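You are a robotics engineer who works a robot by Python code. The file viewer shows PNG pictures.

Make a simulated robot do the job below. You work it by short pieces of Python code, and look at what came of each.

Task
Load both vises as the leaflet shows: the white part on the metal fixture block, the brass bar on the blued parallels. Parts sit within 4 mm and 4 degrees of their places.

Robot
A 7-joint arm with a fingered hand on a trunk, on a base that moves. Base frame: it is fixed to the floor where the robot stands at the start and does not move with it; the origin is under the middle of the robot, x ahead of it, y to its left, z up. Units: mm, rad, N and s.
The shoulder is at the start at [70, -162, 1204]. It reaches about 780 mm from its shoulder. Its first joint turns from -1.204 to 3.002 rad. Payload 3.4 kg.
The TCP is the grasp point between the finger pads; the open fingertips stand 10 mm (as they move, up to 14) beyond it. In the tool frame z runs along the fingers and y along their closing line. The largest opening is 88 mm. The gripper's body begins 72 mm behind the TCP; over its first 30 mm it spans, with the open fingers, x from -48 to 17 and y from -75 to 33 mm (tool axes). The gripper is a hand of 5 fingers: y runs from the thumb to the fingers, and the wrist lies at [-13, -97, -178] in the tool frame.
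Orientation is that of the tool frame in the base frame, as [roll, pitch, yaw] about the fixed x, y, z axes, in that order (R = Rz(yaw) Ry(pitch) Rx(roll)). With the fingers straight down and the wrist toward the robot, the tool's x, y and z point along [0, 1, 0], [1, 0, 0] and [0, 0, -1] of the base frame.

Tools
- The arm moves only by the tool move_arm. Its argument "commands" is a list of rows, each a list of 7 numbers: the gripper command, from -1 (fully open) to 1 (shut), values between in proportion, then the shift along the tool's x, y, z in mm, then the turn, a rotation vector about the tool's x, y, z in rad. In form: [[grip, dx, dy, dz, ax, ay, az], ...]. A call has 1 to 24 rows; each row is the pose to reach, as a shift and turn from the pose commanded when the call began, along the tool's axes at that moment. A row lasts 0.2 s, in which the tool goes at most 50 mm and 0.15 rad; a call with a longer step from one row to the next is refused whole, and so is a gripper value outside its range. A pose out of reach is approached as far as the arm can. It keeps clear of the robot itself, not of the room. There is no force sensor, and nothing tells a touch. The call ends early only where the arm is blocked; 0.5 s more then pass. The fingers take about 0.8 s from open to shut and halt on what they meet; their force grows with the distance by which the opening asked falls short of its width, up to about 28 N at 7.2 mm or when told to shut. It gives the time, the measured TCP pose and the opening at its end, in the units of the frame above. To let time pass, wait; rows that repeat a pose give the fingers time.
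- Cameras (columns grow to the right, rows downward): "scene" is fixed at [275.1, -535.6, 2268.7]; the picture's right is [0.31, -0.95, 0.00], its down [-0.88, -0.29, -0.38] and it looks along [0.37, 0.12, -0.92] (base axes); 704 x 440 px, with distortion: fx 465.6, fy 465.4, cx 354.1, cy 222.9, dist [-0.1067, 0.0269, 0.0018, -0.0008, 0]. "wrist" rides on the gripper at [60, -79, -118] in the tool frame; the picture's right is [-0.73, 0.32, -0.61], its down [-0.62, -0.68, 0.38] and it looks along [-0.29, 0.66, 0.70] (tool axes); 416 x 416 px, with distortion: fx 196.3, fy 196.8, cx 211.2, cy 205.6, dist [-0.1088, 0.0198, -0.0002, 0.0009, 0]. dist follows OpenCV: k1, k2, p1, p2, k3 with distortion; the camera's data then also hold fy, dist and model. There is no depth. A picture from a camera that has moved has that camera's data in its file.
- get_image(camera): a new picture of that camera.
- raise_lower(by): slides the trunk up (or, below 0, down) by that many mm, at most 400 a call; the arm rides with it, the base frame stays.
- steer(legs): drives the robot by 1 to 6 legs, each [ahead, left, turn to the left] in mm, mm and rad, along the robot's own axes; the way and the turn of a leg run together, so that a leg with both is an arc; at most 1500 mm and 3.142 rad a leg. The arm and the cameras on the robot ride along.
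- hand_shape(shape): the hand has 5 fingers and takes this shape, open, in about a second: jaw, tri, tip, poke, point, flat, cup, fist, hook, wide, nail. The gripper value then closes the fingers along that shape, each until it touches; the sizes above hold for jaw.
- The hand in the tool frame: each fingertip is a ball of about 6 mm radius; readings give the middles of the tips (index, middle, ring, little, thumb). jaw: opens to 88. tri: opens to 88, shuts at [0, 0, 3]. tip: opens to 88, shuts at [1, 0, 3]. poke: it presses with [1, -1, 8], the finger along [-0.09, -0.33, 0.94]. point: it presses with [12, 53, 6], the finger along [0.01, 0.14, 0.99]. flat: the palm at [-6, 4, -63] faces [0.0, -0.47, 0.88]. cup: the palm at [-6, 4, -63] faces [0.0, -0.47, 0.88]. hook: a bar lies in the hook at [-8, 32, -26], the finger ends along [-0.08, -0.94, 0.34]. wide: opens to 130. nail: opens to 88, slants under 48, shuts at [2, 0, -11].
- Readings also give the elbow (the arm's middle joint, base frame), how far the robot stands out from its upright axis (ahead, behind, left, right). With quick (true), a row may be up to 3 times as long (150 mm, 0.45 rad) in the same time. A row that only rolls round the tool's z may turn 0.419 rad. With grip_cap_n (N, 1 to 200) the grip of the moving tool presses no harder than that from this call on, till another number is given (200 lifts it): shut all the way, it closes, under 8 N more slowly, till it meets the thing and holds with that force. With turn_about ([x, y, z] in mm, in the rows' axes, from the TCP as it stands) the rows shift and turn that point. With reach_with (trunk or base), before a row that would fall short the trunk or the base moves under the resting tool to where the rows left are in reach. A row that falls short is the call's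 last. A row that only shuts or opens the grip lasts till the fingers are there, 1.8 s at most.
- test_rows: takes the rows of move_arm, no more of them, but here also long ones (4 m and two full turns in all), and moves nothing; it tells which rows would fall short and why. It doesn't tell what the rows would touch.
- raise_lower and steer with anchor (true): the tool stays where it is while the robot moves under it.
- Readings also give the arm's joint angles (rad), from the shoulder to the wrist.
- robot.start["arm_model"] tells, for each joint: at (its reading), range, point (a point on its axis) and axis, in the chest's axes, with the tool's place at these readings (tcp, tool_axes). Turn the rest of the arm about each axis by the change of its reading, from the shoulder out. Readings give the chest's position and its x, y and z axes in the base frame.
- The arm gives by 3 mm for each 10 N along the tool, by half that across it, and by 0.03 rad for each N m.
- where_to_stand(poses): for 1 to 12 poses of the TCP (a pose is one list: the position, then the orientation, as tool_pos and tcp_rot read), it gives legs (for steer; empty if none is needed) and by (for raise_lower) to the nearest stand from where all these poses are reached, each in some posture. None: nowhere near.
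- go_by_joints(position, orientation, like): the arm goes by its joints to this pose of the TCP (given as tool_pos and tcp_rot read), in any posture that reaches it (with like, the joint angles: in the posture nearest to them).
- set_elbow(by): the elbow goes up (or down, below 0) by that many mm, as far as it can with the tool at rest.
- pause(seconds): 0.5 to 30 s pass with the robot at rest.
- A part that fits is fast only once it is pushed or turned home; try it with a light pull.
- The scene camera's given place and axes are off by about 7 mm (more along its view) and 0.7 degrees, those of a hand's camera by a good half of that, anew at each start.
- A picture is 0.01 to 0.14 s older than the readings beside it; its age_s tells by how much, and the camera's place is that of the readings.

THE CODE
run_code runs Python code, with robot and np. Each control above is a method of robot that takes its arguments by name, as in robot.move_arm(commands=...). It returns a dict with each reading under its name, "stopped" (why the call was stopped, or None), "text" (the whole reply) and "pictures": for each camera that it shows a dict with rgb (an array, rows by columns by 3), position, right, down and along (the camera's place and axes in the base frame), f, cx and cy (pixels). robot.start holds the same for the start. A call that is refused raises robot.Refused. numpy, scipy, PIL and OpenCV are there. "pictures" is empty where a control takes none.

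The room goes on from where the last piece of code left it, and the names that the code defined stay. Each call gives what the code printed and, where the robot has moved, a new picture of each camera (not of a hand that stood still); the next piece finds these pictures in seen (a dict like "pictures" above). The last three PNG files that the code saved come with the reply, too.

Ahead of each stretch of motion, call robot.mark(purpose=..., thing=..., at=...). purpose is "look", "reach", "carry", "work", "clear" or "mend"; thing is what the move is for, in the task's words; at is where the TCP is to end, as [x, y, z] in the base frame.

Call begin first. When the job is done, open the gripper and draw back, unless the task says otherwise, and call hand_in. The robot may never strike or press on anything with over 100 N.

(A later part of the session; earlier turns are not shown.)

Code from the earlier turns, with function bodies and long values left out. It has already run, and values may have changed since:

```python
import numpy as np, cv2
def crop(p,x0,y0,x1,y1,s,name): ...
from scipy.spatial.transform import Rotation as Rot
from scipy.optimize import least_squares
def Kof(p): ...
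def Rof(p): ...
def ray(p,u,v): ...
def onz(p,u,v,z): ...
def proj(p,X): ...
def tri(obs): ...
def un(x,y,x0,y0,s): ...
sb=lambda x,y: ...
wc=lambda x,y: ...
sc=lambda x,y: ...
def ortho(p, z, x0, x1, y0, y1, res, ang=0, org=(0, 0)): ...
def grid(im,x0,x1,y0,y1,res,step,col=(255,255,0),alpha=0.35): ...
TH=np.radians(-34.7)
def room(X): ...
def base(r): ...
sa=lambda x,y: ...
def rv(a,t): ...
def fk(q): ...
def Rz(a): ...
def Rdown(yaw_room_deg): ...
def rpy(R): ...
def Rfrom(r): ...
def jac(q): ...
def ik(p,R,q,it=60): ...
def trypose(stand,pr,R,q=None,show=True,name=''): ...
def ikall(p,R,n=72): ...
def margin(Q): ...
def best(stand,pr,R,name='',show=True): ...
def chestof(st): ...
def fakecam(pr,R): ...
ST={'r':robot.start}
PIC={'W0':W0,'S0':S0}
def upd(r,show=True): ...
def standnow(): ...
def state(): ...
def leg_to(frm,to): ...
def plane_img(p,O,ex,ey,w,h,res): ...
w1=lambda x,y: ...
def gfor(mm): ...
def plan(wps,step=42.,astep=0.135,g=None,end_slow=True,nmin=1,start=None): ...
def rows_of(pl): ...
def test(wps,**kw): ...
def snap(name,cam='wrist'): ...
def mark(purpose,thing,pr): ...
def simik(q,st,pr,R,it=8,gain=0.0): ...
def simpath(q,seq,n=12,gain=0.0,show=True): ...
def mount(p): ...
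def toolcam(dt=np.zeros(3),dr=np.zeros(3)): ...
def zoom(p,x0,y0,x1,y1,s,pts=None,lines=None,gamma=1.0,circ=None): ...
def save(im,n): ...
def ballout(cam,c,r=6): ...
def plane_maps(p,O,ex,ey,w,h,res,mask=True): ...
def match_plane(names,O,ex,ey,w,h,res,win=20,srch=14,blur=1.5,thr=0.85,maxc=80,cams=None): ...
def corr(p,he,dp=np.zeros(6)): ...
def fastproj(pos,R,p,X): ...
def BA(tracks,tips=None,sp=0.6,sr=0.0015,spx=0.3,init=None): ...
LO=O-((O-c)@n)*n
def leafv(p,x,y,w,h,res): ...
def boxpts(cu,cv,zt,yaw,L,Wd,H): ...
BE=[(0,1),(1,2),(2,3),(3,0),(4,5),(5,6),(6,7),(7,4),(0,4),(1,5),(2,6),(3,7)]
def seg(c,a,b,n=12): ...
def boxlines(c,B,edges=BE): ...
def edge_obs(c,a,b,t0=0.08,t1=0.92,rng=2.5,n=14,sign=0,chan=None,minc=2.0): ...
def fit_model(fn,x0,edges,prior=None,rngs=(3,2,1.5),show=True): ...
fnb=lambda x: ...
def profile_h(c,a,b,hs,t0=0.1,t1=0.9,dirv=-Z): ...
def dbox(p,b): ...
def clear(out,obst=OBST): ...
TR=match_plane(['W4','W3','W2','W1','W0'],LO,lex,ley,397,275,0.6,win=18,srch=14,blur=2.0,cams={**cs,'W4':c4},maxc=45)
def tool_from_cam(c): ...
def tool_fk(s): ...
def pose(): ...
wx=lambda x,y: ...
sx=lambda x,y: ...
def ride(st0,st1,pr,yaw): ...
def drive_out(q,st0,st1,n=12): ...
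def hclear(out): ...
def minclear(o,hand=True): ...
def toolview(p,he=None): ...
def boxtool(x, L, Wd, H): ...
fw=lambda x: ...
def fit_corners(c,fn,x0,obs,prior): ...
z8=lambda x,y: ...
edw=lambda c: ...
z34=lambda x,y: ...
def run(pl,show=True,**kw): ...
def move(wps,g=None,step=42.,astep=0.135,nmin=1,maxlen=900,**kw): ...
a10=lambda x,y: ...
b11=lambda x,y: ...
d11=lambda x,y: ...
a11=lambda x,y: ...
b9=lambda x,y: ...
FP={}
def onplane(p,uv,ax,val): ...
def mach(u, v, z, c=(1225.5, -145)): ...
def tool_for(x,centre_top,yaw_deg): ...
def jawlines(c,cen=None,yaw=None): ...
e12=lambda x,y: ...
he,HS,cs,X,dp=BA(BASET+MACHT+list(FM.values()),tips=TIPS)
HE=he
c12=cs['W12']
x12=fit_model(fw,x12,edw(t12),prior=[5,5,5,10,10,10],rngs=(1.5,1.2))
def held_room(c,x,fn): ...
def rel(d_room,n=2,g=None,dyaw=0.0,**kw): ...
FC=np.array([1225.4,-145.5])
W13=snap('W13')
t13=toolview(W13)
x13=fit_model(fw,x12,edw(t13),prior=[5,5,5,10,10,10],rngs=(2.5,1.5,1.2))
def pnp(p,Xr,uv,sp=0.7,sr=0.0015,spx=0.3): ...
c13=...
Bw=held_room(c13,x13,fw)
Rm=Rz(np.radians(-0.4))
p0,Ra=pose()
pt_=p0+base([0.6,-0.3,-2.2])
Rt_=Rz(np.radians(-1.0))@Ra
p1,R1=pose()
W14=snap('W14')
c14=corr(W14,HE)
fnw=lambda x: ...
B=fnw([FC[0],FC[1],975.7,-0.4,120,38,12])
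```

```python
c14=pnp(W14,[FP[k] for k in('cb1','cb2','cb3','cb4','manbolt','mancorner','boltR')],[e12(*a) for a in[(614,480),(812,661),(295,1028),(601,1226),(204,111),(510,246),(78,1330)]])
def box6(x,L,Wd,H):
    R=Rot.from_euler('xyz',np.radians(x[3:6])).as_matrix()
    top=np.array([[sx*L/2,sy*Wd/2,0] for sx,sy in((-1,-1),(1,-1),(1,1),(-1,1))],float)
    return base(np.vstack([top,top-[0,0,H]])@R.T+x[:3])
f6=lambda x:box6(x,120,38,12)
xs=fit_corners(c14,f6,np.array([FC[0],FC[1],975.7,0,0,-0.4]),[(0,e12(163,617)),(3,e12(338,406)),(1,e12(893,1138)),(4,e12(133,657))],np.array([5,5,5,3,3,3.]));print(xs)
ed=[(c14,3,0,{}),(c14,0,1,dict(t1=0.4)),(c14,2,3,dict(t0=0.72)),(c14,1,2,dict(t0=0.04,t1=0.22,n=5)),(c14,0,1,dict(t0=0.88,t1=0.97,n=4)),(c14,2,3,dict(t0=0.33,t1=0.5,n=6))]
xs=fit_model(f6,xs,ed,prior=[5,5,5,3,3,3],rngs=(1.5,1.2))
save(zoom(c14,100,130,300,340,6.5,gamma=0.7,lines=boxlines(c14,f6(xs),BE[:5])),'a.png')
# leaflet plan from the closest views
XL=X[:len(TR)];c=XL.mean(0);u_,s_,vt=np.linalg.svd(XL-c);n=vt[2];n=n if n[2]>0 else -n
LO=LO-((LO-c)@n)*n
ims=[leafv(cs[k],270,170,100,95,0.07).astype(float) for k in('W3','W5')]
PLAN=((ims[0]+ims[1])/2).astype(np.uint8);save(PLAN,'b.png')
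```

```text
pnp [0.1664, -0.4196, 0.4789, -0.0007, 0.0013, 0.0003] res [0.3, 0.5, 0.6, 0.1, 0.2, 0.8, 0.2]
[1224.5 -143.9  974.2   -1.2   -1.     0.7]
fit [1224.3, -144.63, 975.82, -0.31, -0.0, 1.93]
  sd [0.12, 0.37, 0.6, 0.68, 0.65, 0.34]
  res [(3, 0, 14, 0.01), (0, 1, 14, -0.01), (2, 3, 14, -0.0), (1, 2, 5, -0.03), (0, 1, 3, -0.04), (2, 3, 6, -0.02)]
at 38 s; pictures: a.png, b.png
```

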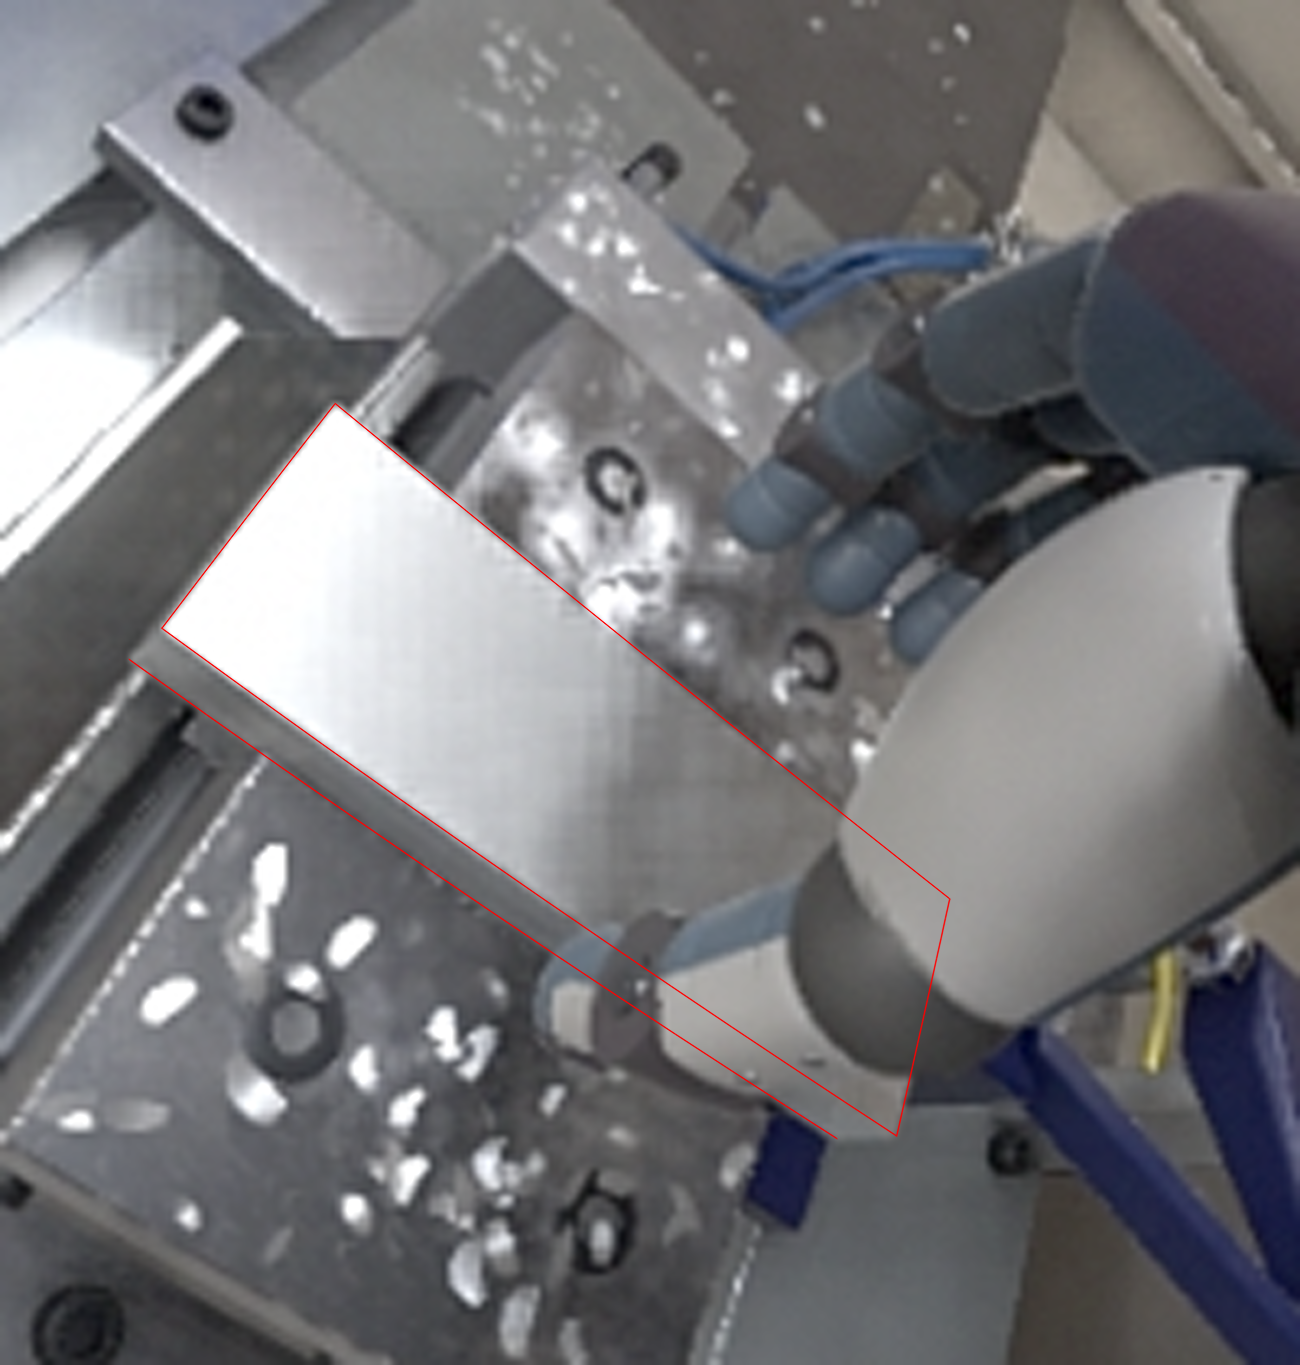

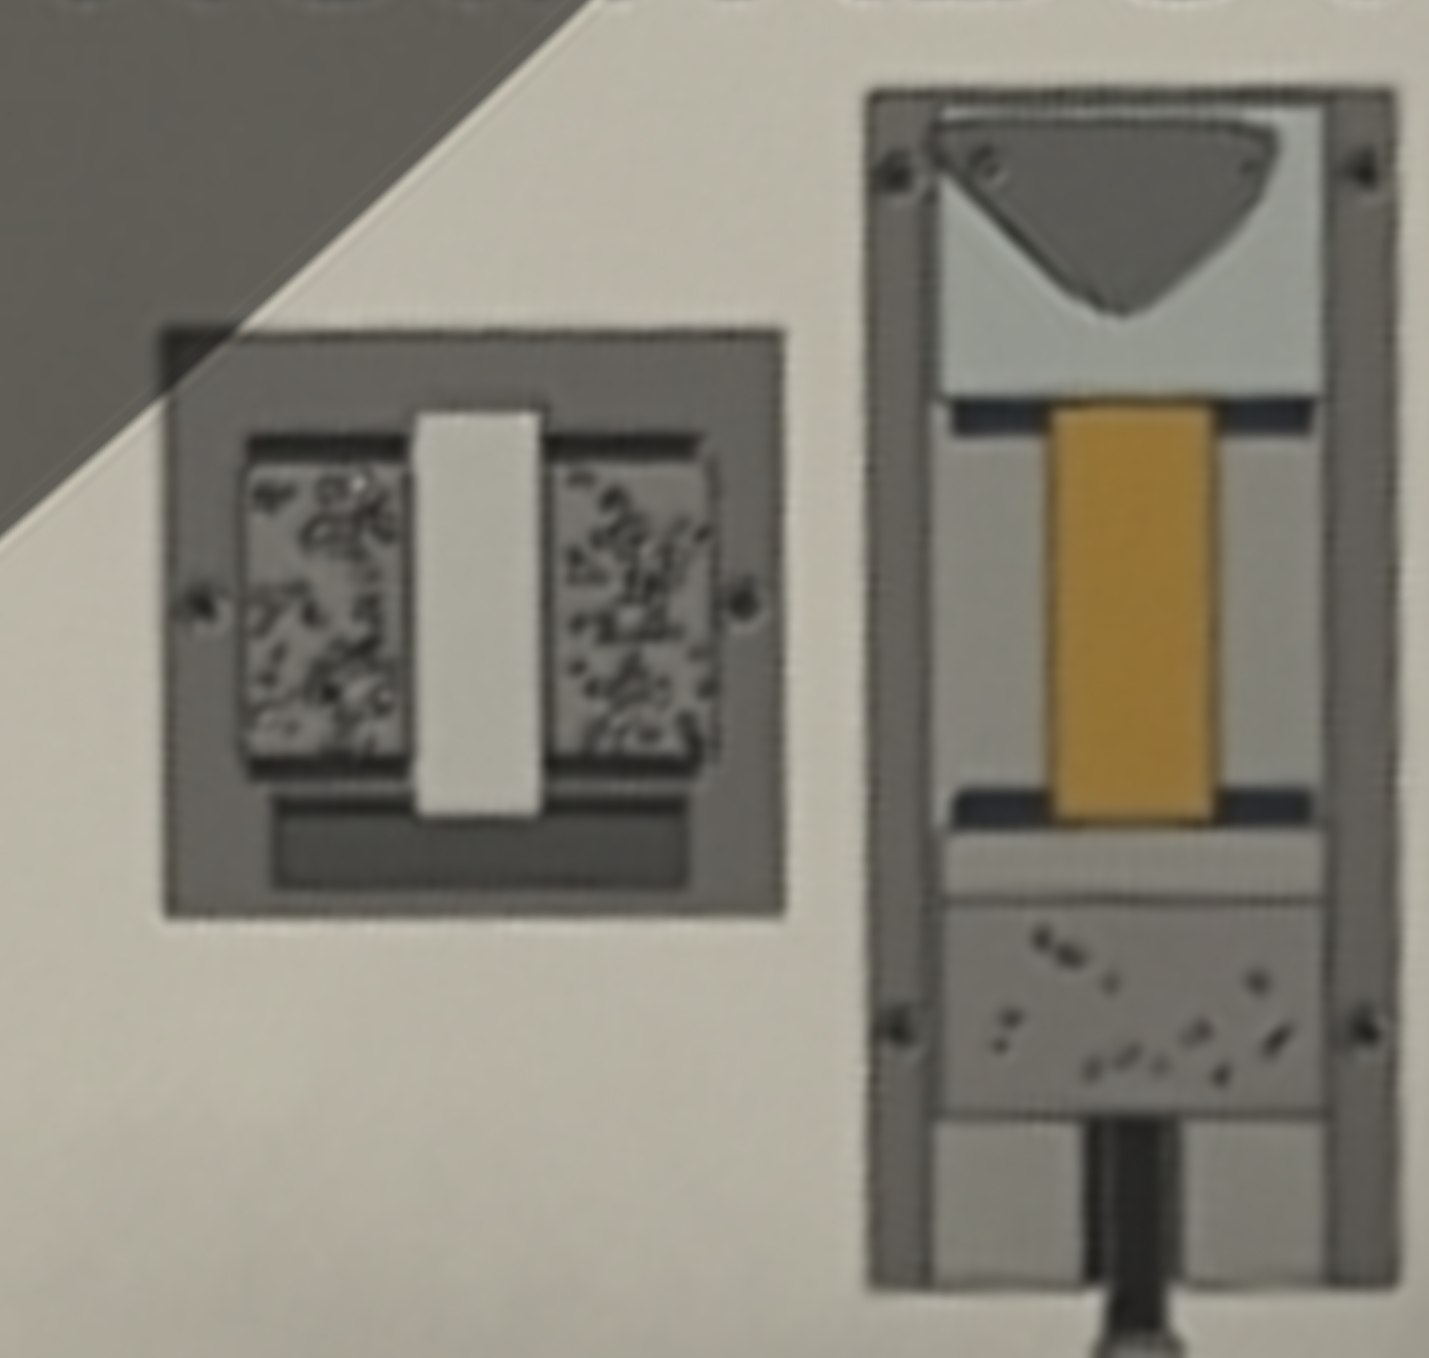

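```python
c8,c9,c10,c11,s0=[cs[k] for k in('W8','W9','W10','W11','S0')]
# x: face_near u, face_far u, centre v, width, bed z, near jaw top z, far jaw top z, yaw, slot half
def vise(x):
    un_,uf,vc,w,zb,zn,zf,yaw,sh=x;a=np.radians(yaw)
    f=lambda u,v,z:[1225+np.cos(a)*(u-1225)-np.sin(a)*v,vc+np.sin(a)*(u-1225)+np.cos(a)*v,z]
    h=w/2
    return base([f(un_,h,zb),f(uf,h,zb),f(uf,-h,zb),f(un_,-h,zb), f(un_,h,zn),f(un_,-h,zn),f(uf,h,zf),f(uf,-h,zf), f(un_,sh,zb),f(uf,sh,zb),f(un_,-sh,zb),f(uf,-sh,zb), f(uf+80,h,zf),f(uf+80,-h,zf),f(un_-80,h,zn),f(un_-80,-h,zn)])
VE=[(0,1),(1,2),(2,3),(3,0),(4,5),(6,7),(8,9),(10,11),(1,6),(2,7),(0,4),(3,5),(6,12),(7,13),(4,14),(5,15)]
xv=np.array([1163,1287,-337,112,943,968,969,-0.55,15.])
Bv=vise(xv)
save(np.vstack([zoom(c9,70,260,310,416,5.5,lines=boxlines(c9,Bv,VE),gamma=0.8),zoom(c11,30,250,270,416,5.5,lines=boxlines(c11,Bv,VE),gamma=0.8)]),'a.png')
save(np.hstack([zoom(s0,495,225,605,335,7,lines=boxlines(s0,Bv,VE),gamma=0.8),zoom(c8,200,275,310,385,7,lines=boxlines(c8,Bv,VE),gamma=0.8)]),'b.png')
```

```text
at 38 s; pictures: a.png, b.png
```

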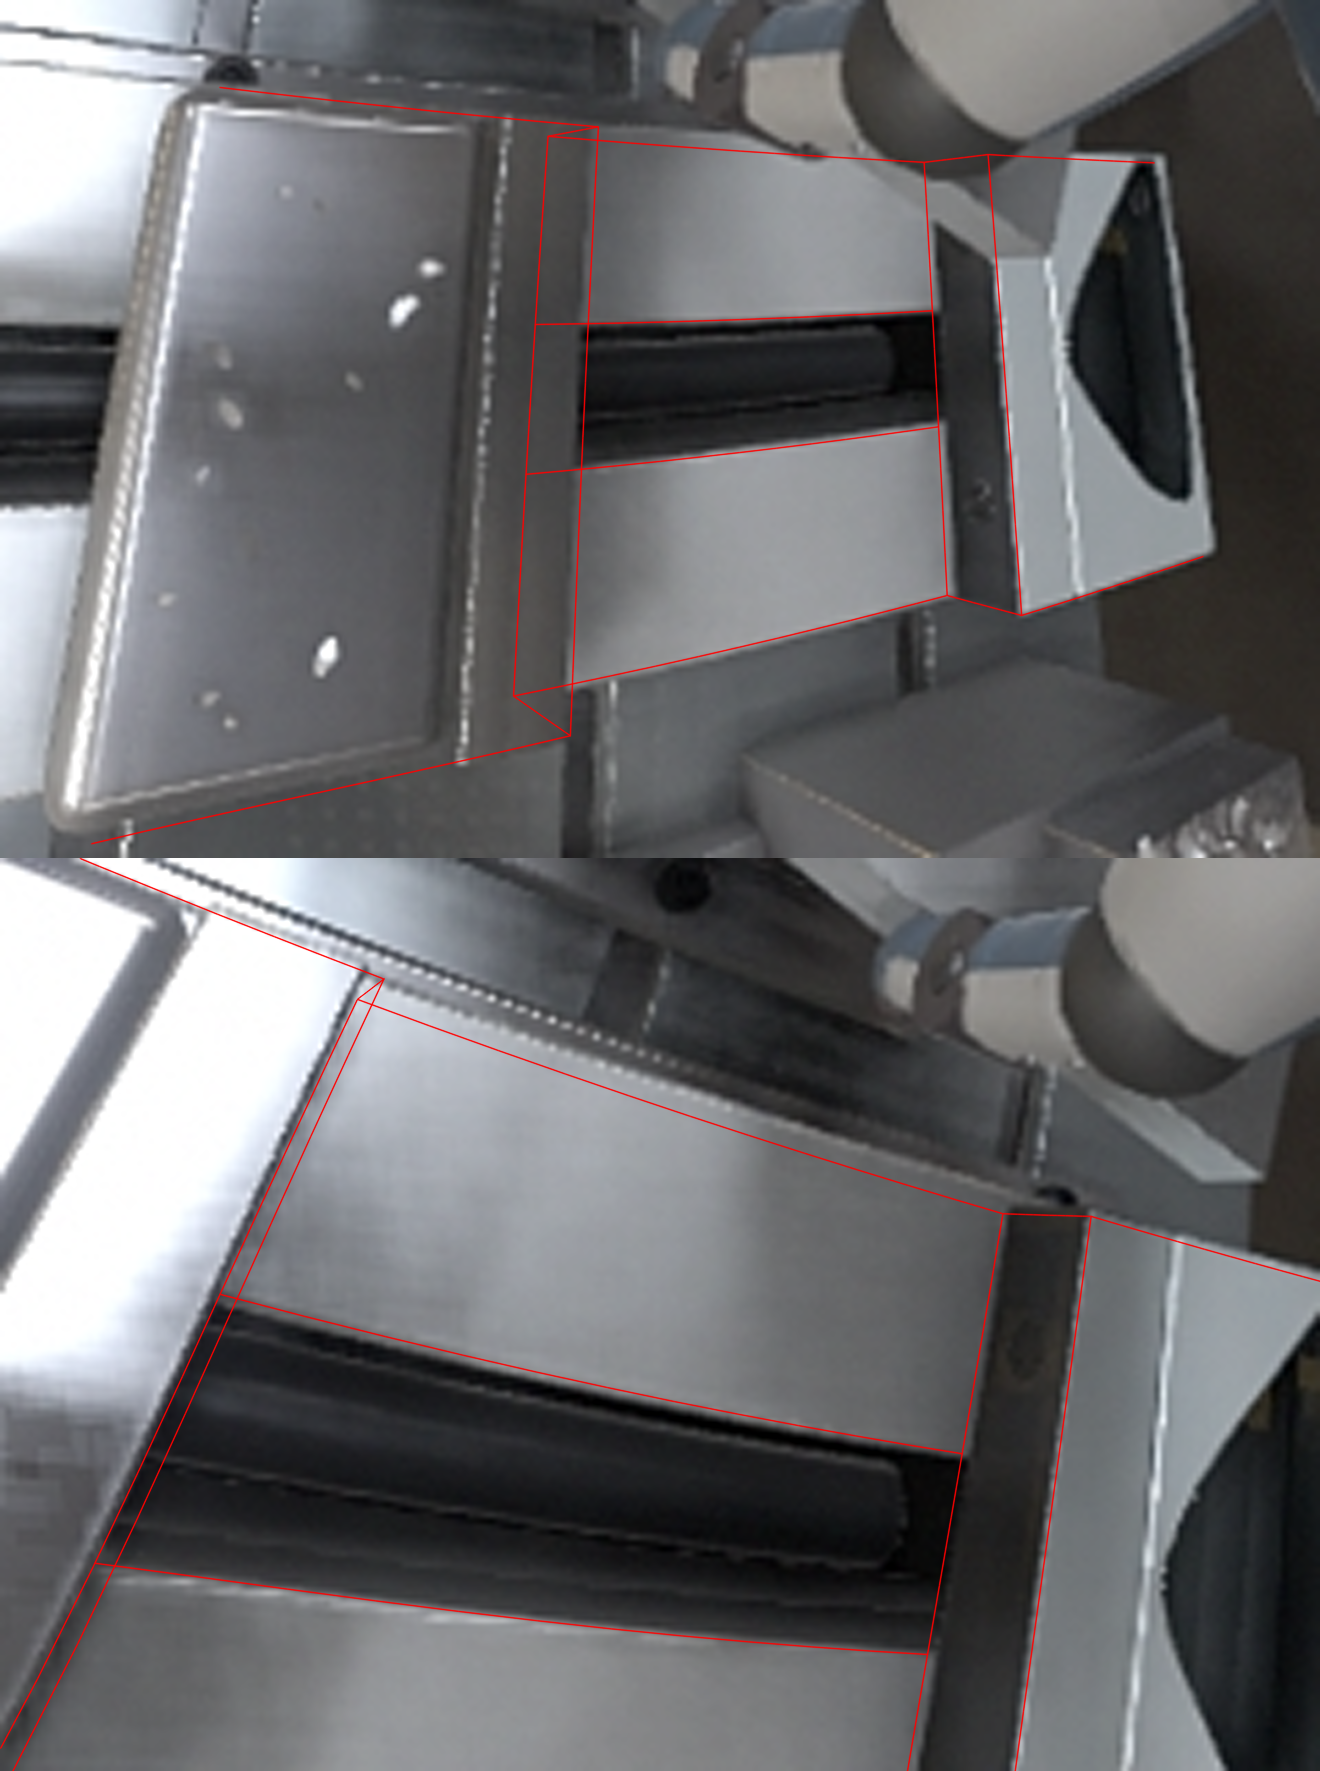

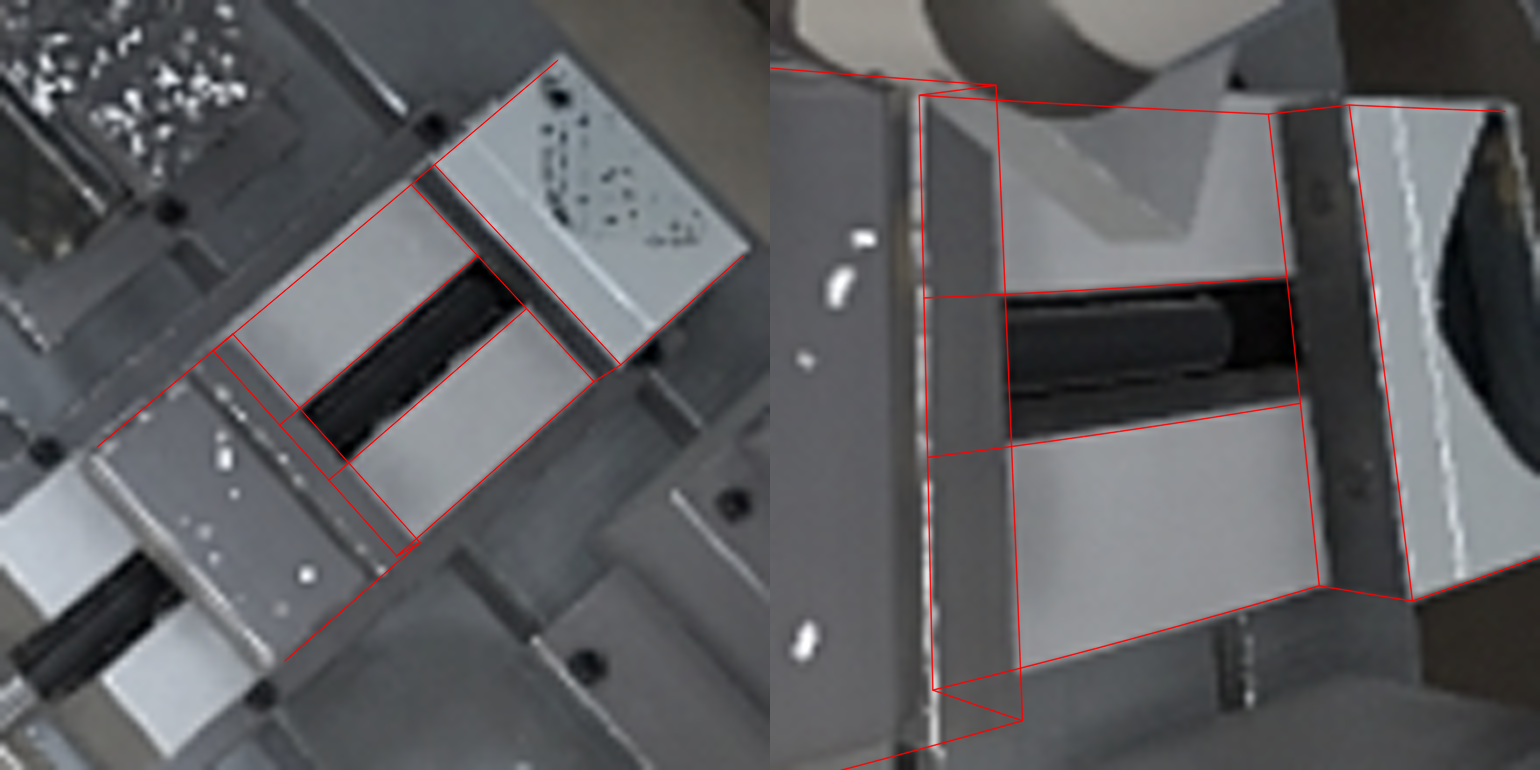

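```python
xv=np.array([1161.3,1287,-336.8,114,941.5,969,969,-0.55,15.3])
ed=[(c11,4,5,dict(t0=0.05,t1=0.65)),(c11,1,2,dict(t0=0.05,t1=0.7)),(c11,6,7,dict(t0=0.05,t1=0.7)),(c11,8,9,dict(t0=0.1)),(c11,10,11,dict(t0=0.1)),(c11,6,12,dict(t1=0.5)),
    (c9,4,5,{}),(c9,1,2,dict(t0=0.2)),(c9,6,7,dict(t0=0.3)),(c9,8,9,dict(t0=0.25)),(c9,10,11,dict(t0=0.25)),(c9,3,2,dict(t0=0.25)),(c9,7,13,{}),(c9,0,1,dict(t0=0.2,t1=0.45)),(c9,6,12,dict(t0=0.5)),
    (c8,4,5,dict(t0=0.2,t1=0.85)),(c8,1,2,{}),(c8,6,7,{}),(c8,8,9,dict(t0=0.3)),(c8,10,11,dict(t0=0.3)),(c8,3,2,dict(t0=0.3)),(c8,7,13,{}),(c8,6,12,{}),
    (s0,4,5,{}),(s0,1,2,{}),(s0,6,7,{}),(s0,0,1,dict(t0=0.2)),(s0,3,2,dict(t0=0.2)),(s0,8,9,dict(t0=0.2)),(s0,10,11,dict(t0=0.2)),(s0,6,12,{}),(s0,7,13,{})]
xv=fit_model(vise,xv,ed,prior=[10,10,10,10,10,10,10,3,3],rngs=(2,1.5,1.2))
c0,c1,c2,c3,c4,c5=[cs[k] for k in('W0','W1','W2','W3','W4','W5')]
xp=np.array([249,347,838,71,100,10,18.])
Bp=fnb(xp)
save(np.hstack([zoom(c1,35,155,95,215,8,lines=boxlines(c1,Bp)),zoom(c2,0,95,75,155,8,lines=boxlines(c2,Bp)),zoom(c0,135,195,180,255,8,lines=boxlines(c0,Bp))]),'a.png')
A_=room(onz(s0,*sb(745,332),838));B_=room(onz(s0,*sb(790,428),838));print(A_,B_)
xq=np.array([*(A_+B_)[:2]/2,838,np.degrees(np.arctan2(*(A_-B_)[1::-1])),100,10,18.]);Bq=fnb(xq);print(xq)
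save(np.hstack([zoom(s0,180,125,220,165,10,lines=boxlines(s0,Bq)),zoom(c3,260,120,300,160,10,lines=boxlines(c3,Bq)),zoom(c4,245,80,285,120,10,lines=boxlines(c4,Bq)),zoom(c2,240,130,280,170,10,lines=boxlines(c2,Bq))]),'b.png')
```

```text
fit [1159.98, 1286.22, -336.48, 113.15, 946.28, 970.34, 968.9, -0.29, 14.22]
  sd [0.1, 0.31, 0.07, 0.21, 0.37, 0.26, 0.33, 0.05, 0.07]
  res [(4, 5, 8, 0.1), (1, 2, 14, -0.03), (6, 7, 13, -0.12), (8, 9, 14, 0.49), (10, 11, 14, 0.56), (6, 12, 14, 0.42), (4, 5, 14, -0.26), (1, 2, 14, -0.1), (6, 7, 14, 0.04), (8, 9, 14, -0.08), (10, 11, 14, -0.09), (3, 2, 14, -0.43), (7, 13, 14, 0.22), (0, 1, 8, -0.74), (6, 12, 14, -0.3), (4, 5, 14, 0.22), (1, 2, 14, 0.11), (6, 7, 14, 0.14), (8, 9, 14, -0.14), (10, 11, 14, -0.18), (3, 2, 14, -0.43), (7, 13, 14, 0.07), (6, 12, 14, -0.34), (4, 5, 14, -0.07), (1, 2, 14, -0.01), (6, 7, 14, 0.19), (0, 1, 11, -1.08), (3, 2, 14, -0.1), (8, 9, 14, 0.0), (10, 11, 14, -0.18), (6, 12, 14, -0.15), (7, 13, 14, 0.08)]
[638.5 837.  838. ] [622.6 733.6 838. ]
[630.5 785.3 838.   81.2 100.   10.   18. ]
at 38 s; pictures: a.png, b.png
```

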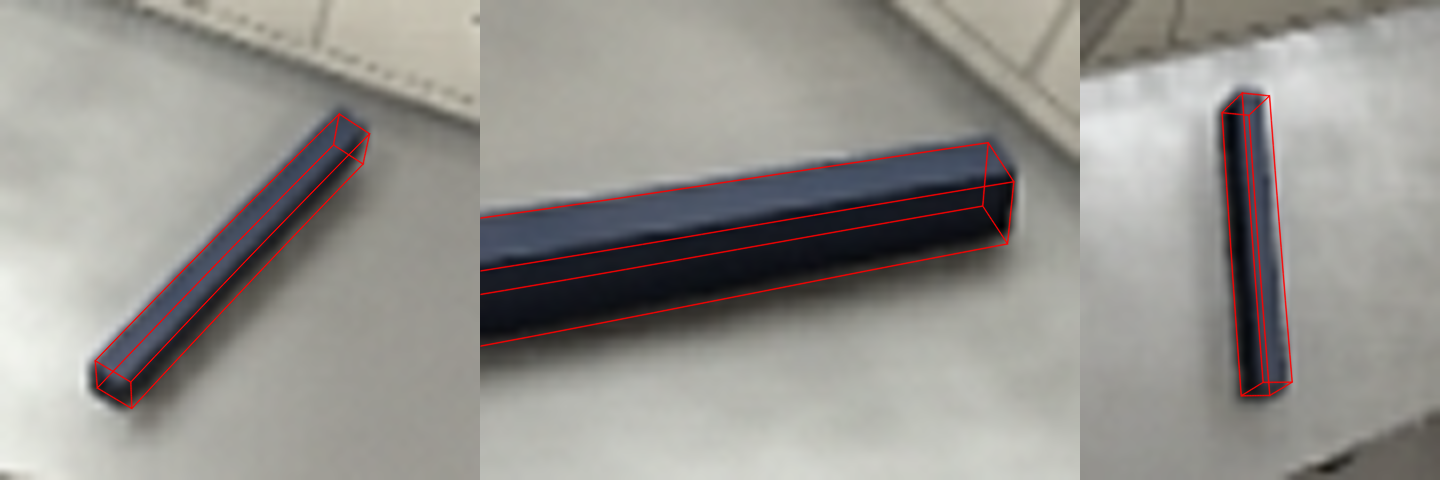

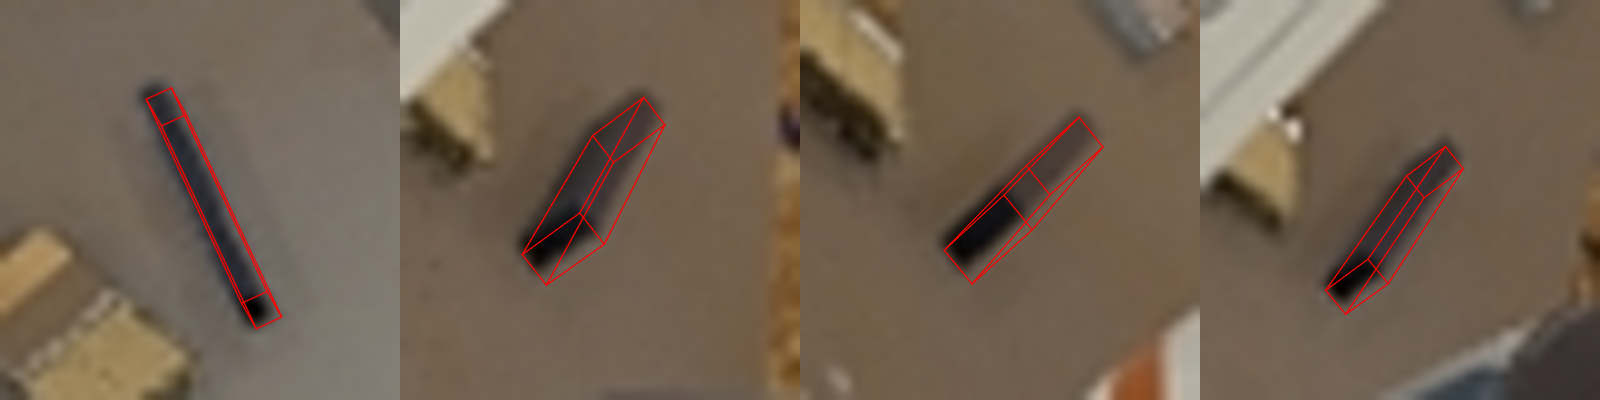

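```python
ed=[(c1,0,1,dict()),(c1,2,3,{}),(c1,1,2,dict(n=4,t0=.3,t1=.7)),(c1,7,4,dict(n=4,t0=.3,t1=.7)),(c1,4,5,{}),(c2,2,3,dict(t1=0.55)),(c2,0,1,dict(t0=0.45)),(c2,4,5,dict(t0=0.45)),(c2,1,2,dict(n=4,t0=.3,t1=.7)),(c2,1,5,dict(n=4,t0=.3,t1=.7)),(c0,0,1,{}),(c0,6,7,{}),(c0,2,3,{})]
xp=fit_model(fnb,xp,ed[1:],prior=[10,10,10,10,10,3,5],rngs=(1.5,1.2))
sN=standnow();qn=ST['r']['joint angles'];pn=room(pose()[0])
K=[1040,-160,1080];yK=91
q,out=simpath(qn,[(sN,pn,Rdown(91)),(sN,[1190,-150,1050],Rdown(yK)),(sN,K,Rdown(yK))],gain=0.03);print({k:int(v) for k,v in minclear(out,False).items()})
via=(330,-205,55,sN[3]);sP=(290,-125,110,sN[3])
o=drive_out(q,sN,via)+drive_out(q,via,sP);print({k:int(v) for k,v in minclear(o).items()});hclear(o)
pk,yk=ride(sN,sP,K,yK);print(pk,yk)
q,out=simpath(q,[(sP,pk,Rdown(yk)),(sP,[255,335,900],Rdown(161)),(sP,[249,347,835],Rdown(161))],gain=0.05);clear(out)
ims=[grid(ortho(c,0,-700,900,-700,1300,2.6,ang=TH),-700,900,-700,1300,2.6,200) for c in (s0,cs['W0'],cs['W1'],corr(PIC['W8'],HE))]
save(np.vstack([np.hstack(ims[:2]),np.hstack(ims[2:])]),'a.png')
```

```text
fit [247.72, 347.45, 837.99, 71.59, 103.76, 9.34, 18.54]
  sd [0.12, 0.26, 0.2, 0.22, 0.5, 0.21, 0.33]
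  res [(2, 3, 14, -0.05), (1, 2, 4, -0.03), (7, 4, 4, 0.0), (4, 5, 14, 0.1), (2, 3, 14, 0.0), (0, 1, 14, -0.1), (4, 5, 14, 0.01), (1, 2, 4, 0.01), (1, 5, 4, -0.05), (0, 1, 14, -0.05), (6, 7, 14, -0.05), (2, 3, 14, 0.15)]
   -> [1190 -150 1050] err 0.0 m 0.46 [1.63, 1.38, -1.87, 1.31, 2.22, -0.96, -1.08] elbow [ 999.3 -400.3 1285.6] sh [ 720.4 -264.4 1289.1]
   -> [1040 -160 1080] err 0.0 m 0.41 [1.64, 1.74, -1.75, 2.1, 1.8, -0.89, -0.5] elbow [ 934.4 -489.  1282.7] sh [ 720.4 -264.4 1289.1]
{'bracket': 374, 'post': 315, 'postR': 81, 'bottle': 730}
{'bracket': 18, 'post': 61, 'postR': 81, 'bottle': 55}
   hand {'bracket': 83, 'post': 115, 'bottle': 125, 'leaf': 152, 'leaf2': 154} base {'bench': 390, 'front': 323}
[ 476.1  327.  1080. ] 152.8974167368454
   -> [255 335 900] err 0.0 m 0.66 [1.16, 0.94, -1.79, 1.86, 0.94, -0.49, 0.3] elbow [ 573.1  249.5 1200.9] sh [ 417.6   -4.1 1289.1]
   -> [249 347 835] err 0.0 m 0.81 [1.01, 0.82, -1.76, 1.61, 0.98, -0.37, 0.17] elbow [ 546.1  247.7 1161.3] sh [ 417.6   -4.1 1289.1]
   clear(elbow,upper,fore) {'bracket': (136, 136, 136), 'post': (165, 165, 165), 'bottle': (179, 179, 171), 'bench': (339, 339, 190), 'leaf': (248, 248, 152), 'leaf2': (268, 268, 103)}
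at 38 s; pictures: a.png
```

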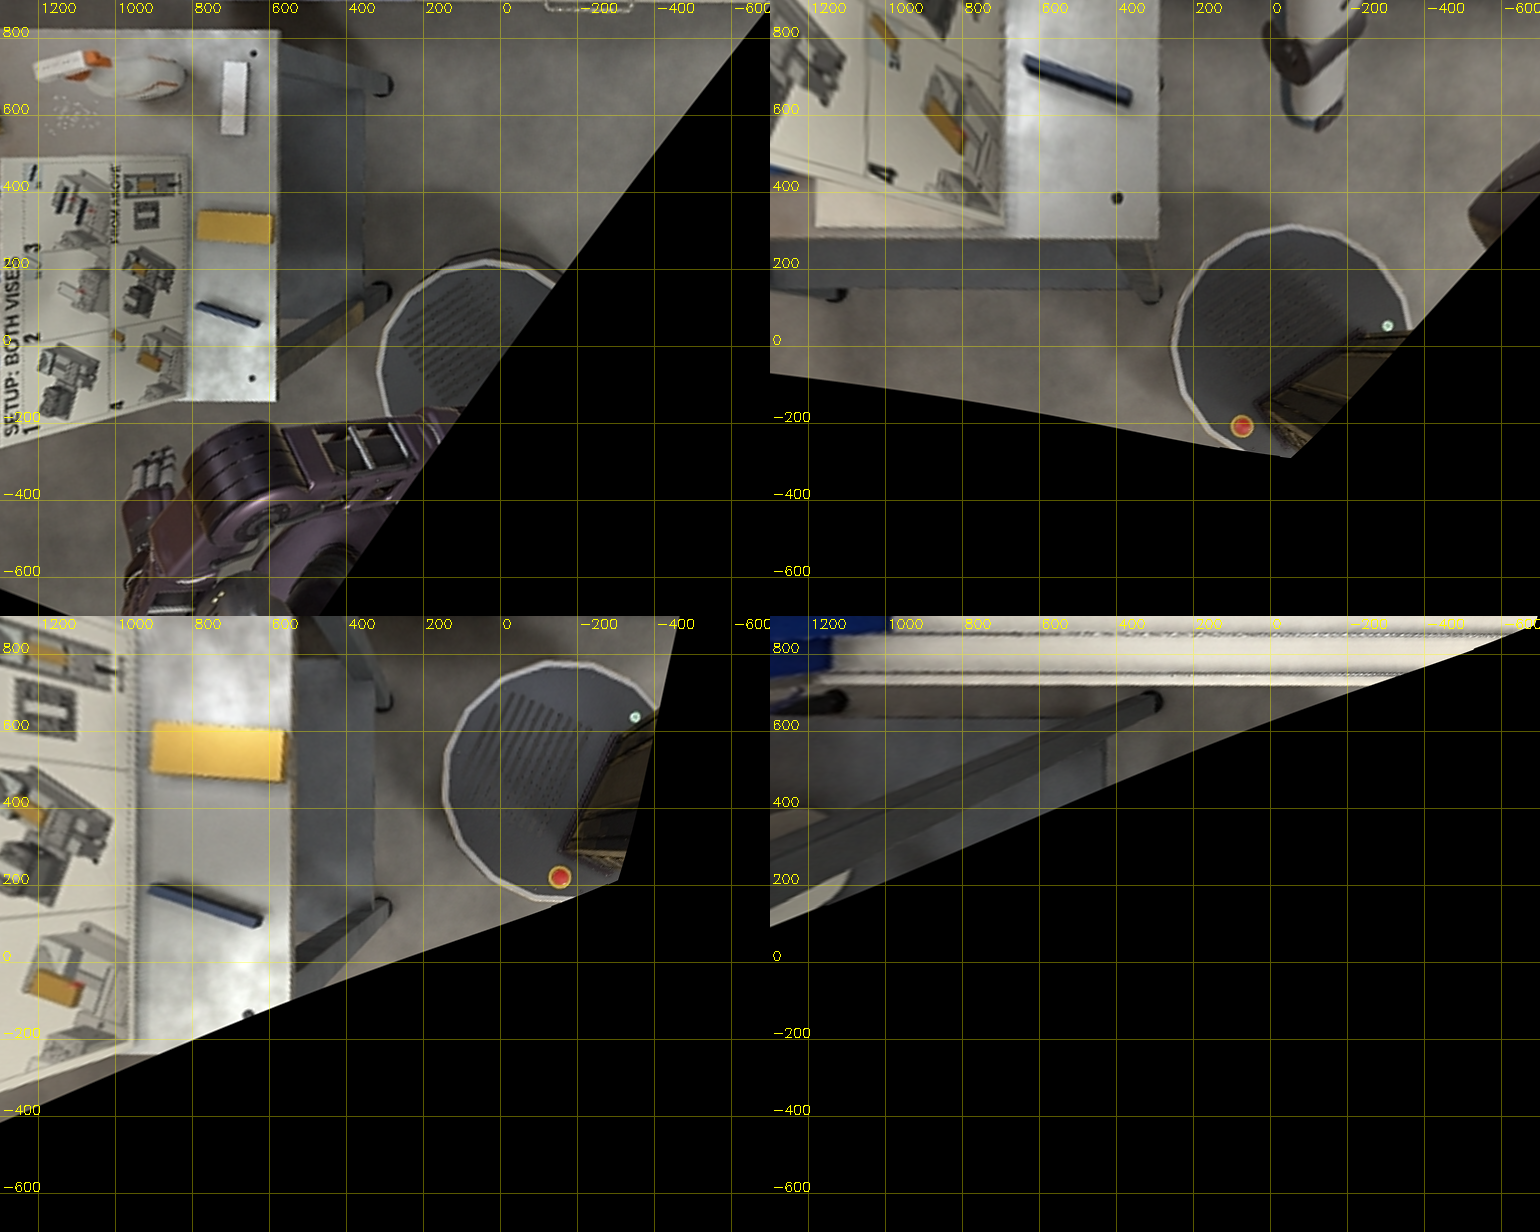

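```python
K=[1025,-160,1080]
q1,out=simpath(qn,[(sN,pn,Rdown(91)),(sN,[1190,-150,1050],Rdown(yK)),(sN,K,Rdown(yK))],gain=0.03);print({k:int(v) for k,v in minclear(out,False).items()})
for via,sP in [((300,-230,55),(240,-150,105)),((330,-250,55),(230,-150,105)),((280,-230,58),(230,-130,105)),((300,-240,58),(220,-140,100))]:
    via=via+(sN[3],);sP=sP+(sN[3],)
    o=drive_out(q1,sN,via)+drive_out(q1,via,sP);print(via[:3],sP[:3],{k:int(v) for k,v in minclear(o).items()});hclear(o)
    pk,yk=ride(sN,sP,K,yK);print(pk,yk)
    q,out=simpath(q1,[(sP,pk,Rdown(yk)),(sP,[255,335,900],Rdown(161)),(sP,[249,347,835],Rdown(161))],gain=0.05)
```

```text
-> [1190 -150 1050] err 0.0 m 0.46 [1.63, 1.38, -1.87, 1.31, 2.22, -0.96, -1.08] elbow [ 999.3 -400.3 1285.6] sh [ 720.4 -264.4 1289.1]
   -> [1025 -160 1080] err 0.0 m 0.35 [1.63, 1.76, -1.74, 2.17, 1.76, -0.88, -0.45] elbow [ 929.2 -493.8 1282.4] sh [ 720.4 -264.4 1289.1]
{'bracket': 369, 'post': 313, 'postR': 76, 'bottle': 723}
(300, -230, 55) (240, -150, 105) {'bracket': 77, 'post': 119, 'postR': 76, 'bottle': 114}
   hand {'bracket': 142, 'post': 175, 'bottle': 184, 'leaf': 208, 'leaf2': 189} base {'bench': 415, 'front': 323}
[ 456.6  271.5 1080. ] 147.8974167368454
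   -> [255 335 900] err 0.0 m 0.73 [1.22, 0.92, -1.84, 1.73, 1.32, -0.43, -0.12] elbow [ 549.3  205.3 1209.6] sh [ 377.7  -40.7 1289.1]
   -> [249 347 835] err 0.0 m 0.82 [1.03, 0.8, -1.74, 1.48, 1.45, -0.37, -0.37] elbow [ 521.   204.1 1163.4] sh [ 377.7  -40.7 1289.1]
(330, -250, 55) (230, -150, 105) {'bracket': 67, 'post': 106, 'postR': 76, 'bottle': 118}
   hand {'bracket': 134, 'post': 167, 'bottle': 188, 'leaf': 208, 'leaf2': 189} base {'bench': 415, 'front': 323}
[ 446.6  271.5 1080. ] 147.8974167368454
   -> [255 335 900] err 0.0 m 0.73 [1.22, 0.95, -1.84, 1.73, 1.35, -0.43, -0.16] elbow [ 545.7  201.4 1211.7] sh [ 367.7  -40.7 1289.1]
   -> [249 347 835] err 0.0 m 0.83 [1.02, 0.82, -1.73, 1.48, 1.49, -0.37, -0.42] elbow [ 517.6  200.8 1164.6] sh [ 367.7  -40.7 1289.1]
(280, -230, 58) (230, -130, 105) {'bracket': 86, 'post': 131, 'postR': 76, 'bottle': 106}
   hand {'bracket': 150, 'post': 185, 'bottle': 176, 'leaf': 188, 'leaf2': 175} base {'bench': 395, 'front': 323}
[ 446.6  291.5 1080. ] 147.8974167368454
   -> [255 335 900] err 0.0 m 0.70 [1.2, 0.98, -1.84, 1.82, 1.2, -0.43, -0.02] elbow [ 553.6  215.2 1211. ] sh [ 367.7  -20.7 1289.1]
   -> [249 347 835] err 0.0 m 0.78 [1.03, 0.85, -1.79, 1.57, 1.31, -0.34, -0.23] elbow [ 525.4  218.  1168.8] sh [ 367.7  -20.7 1289.1]
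(300, -240, 58) (220, -140, 100) {'bracket': 84, 'post': 125, 'postR': 76, 'bottle': 118}
   hand {'bracket': 150, 'post': 184, 'bottle': 188, 'leaf': 218, 'leaf2': 197} base {'bench': 405, 'front': 323}
[ 472.5  261.  1080. ] 142.8974167368454
   -> [255 335 900] err 0.0 m 0.73 [1.22, 0.87, -1.83, 1.72, 1.37, -0.45, -0.2] elbow [ 546.2  196.1 1206.3] sh [ 366.7  -43.1 1289.1]
   -> [249 347 835] err 0.0 m 0.84 [1.02, 0.75, -1.73, 1.47, 1.49, -0.41, -0.45] elbow [ 518.1  193.9 1157.9] sh [ 366.7  -43.1 1289.1]
at 38 s; pictures: none, as the robot has not moved
```

```python
mark('clear','white part',K)
move([([1190,-150,1048],Rdown(91)),(K,Rdown(91))],g=gfor(40))
sN=standnow();via=(295,-230,56,sN[3]);sP=(240,-140,105,sN[3])
q1=np.array(ST['r']['joint angles']);o=drive_out(q1,sN,via)+drive_out(q1,via,sP);mc=minclear(o);print({k:int(v) for k,v in mc.items()})
assert min(mc.values())>50
W15=snap('W15')
mark('reach','blued parallel',[248,347,836])
r=upd(robot.steer(legs=[leg_to(sN,via),leg_to(via,sP)]))
W16=snap('W16');c16=corr(W16,HE)
save(zoom(c16,0,0,416,416,3,lines=boxlines(c16,fnb(xp))),'a.png')
```

```text
t 40.0 tcp(room) [1024. -160. 1081.] yaw 90.98 zdir [-0.004, -0.001, -1.0] gap 40.0 stopped None
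   stand [ 553.5 -209.2   48.1 1289.2] q [1.789, 1.77, -1.868, 2.169, 1.745, -0.929, -0.433] elbow [ 929.2 -490.7 1274.5] out [410.0, 261.0, 261.0, 535.0]
{'bracket': 79, 'post': 122, 'postR': 75, 'bottle': 108}
t 43.9 tcp(room) [ 451.2  285.1 1080.7] yaw 148.28 zdir [0.0, -0.004, -1.0] gap 40.0 stopped None
   stand [ 236.6 -137.4  105.3 1288.7] q [1.789, 1.77, -1.868, 2.168, 1.745, -0.929, -0.435] elbow [ 678.4   20.9 1271.3] out [411.0, 261.0, 261.0, 535.0]
at 44 s; pictures: scene, wrist, a.png
```

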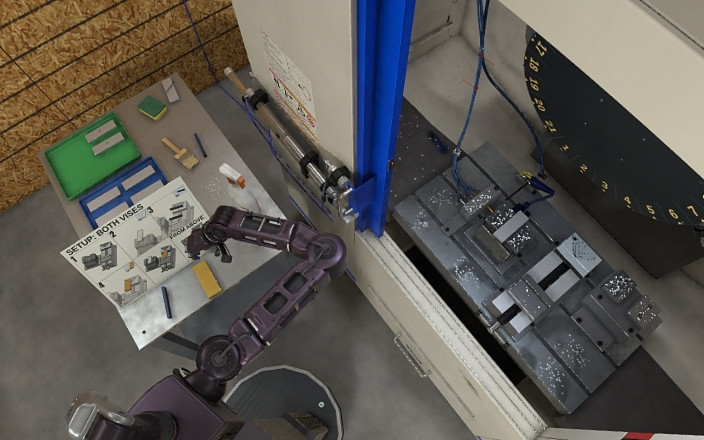

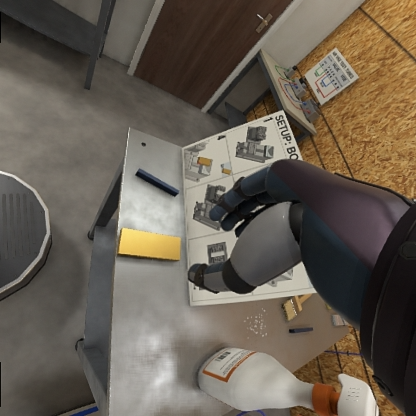

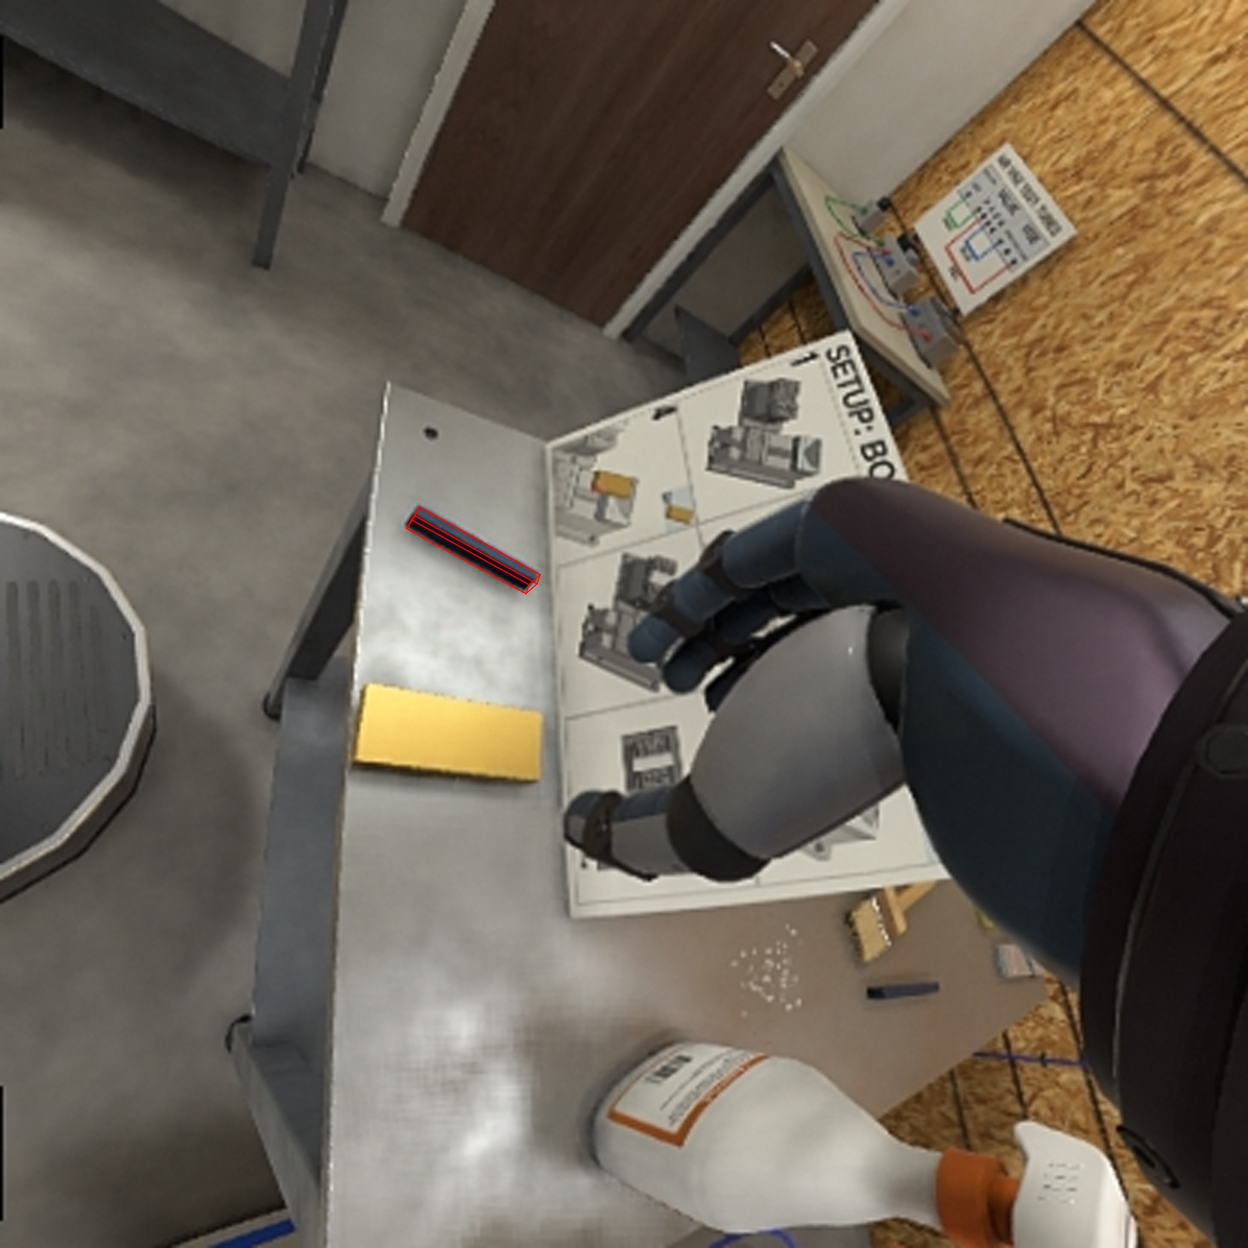

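```python
py=161.6;Rp=Rdown(py)
pg=np.array([247.7,347.5,835])+3*room(Rp[:,0])
mark('reach','blued parallel',pg)
move([(pg+[28,-10,75],Rp),(pg+[0,0,27],Rp)],g=gfor(32))
W17=snap('W17');c17=corr(W17,HE);Bp=fnb(xp)
print(ST['r']['fingertips'])
save(zoom(c17,110,140,310,340,6,lines=boxlines(c17,Bp),gamma=0.8),'a.png')
```

```text
t 46.7 tcp(room) [248.9 345.2 862.3] yaw 161.52 zdir [0.001, 0.003, -1.0] gap 33.2 stopped None
   stand [ 238.3 -137.5  105.3 1287. ] q [1.276, 0.836, -2.053, 1.641, 1.292, -0.258, -0.047] elbow [ 522.4  233.9 1211.1] out [522.0, 261.0, 261.0, 451.0]
[[5.3, 22.1, 3.1], [-9.1, 22.2, 2.7], [-22.7, 22.4, 0.9], [-35.7, 24.0, -10.5], [-0.1, -22.9, 2.2]]
at 47 s; pictures: scene, wrist, a.png
```

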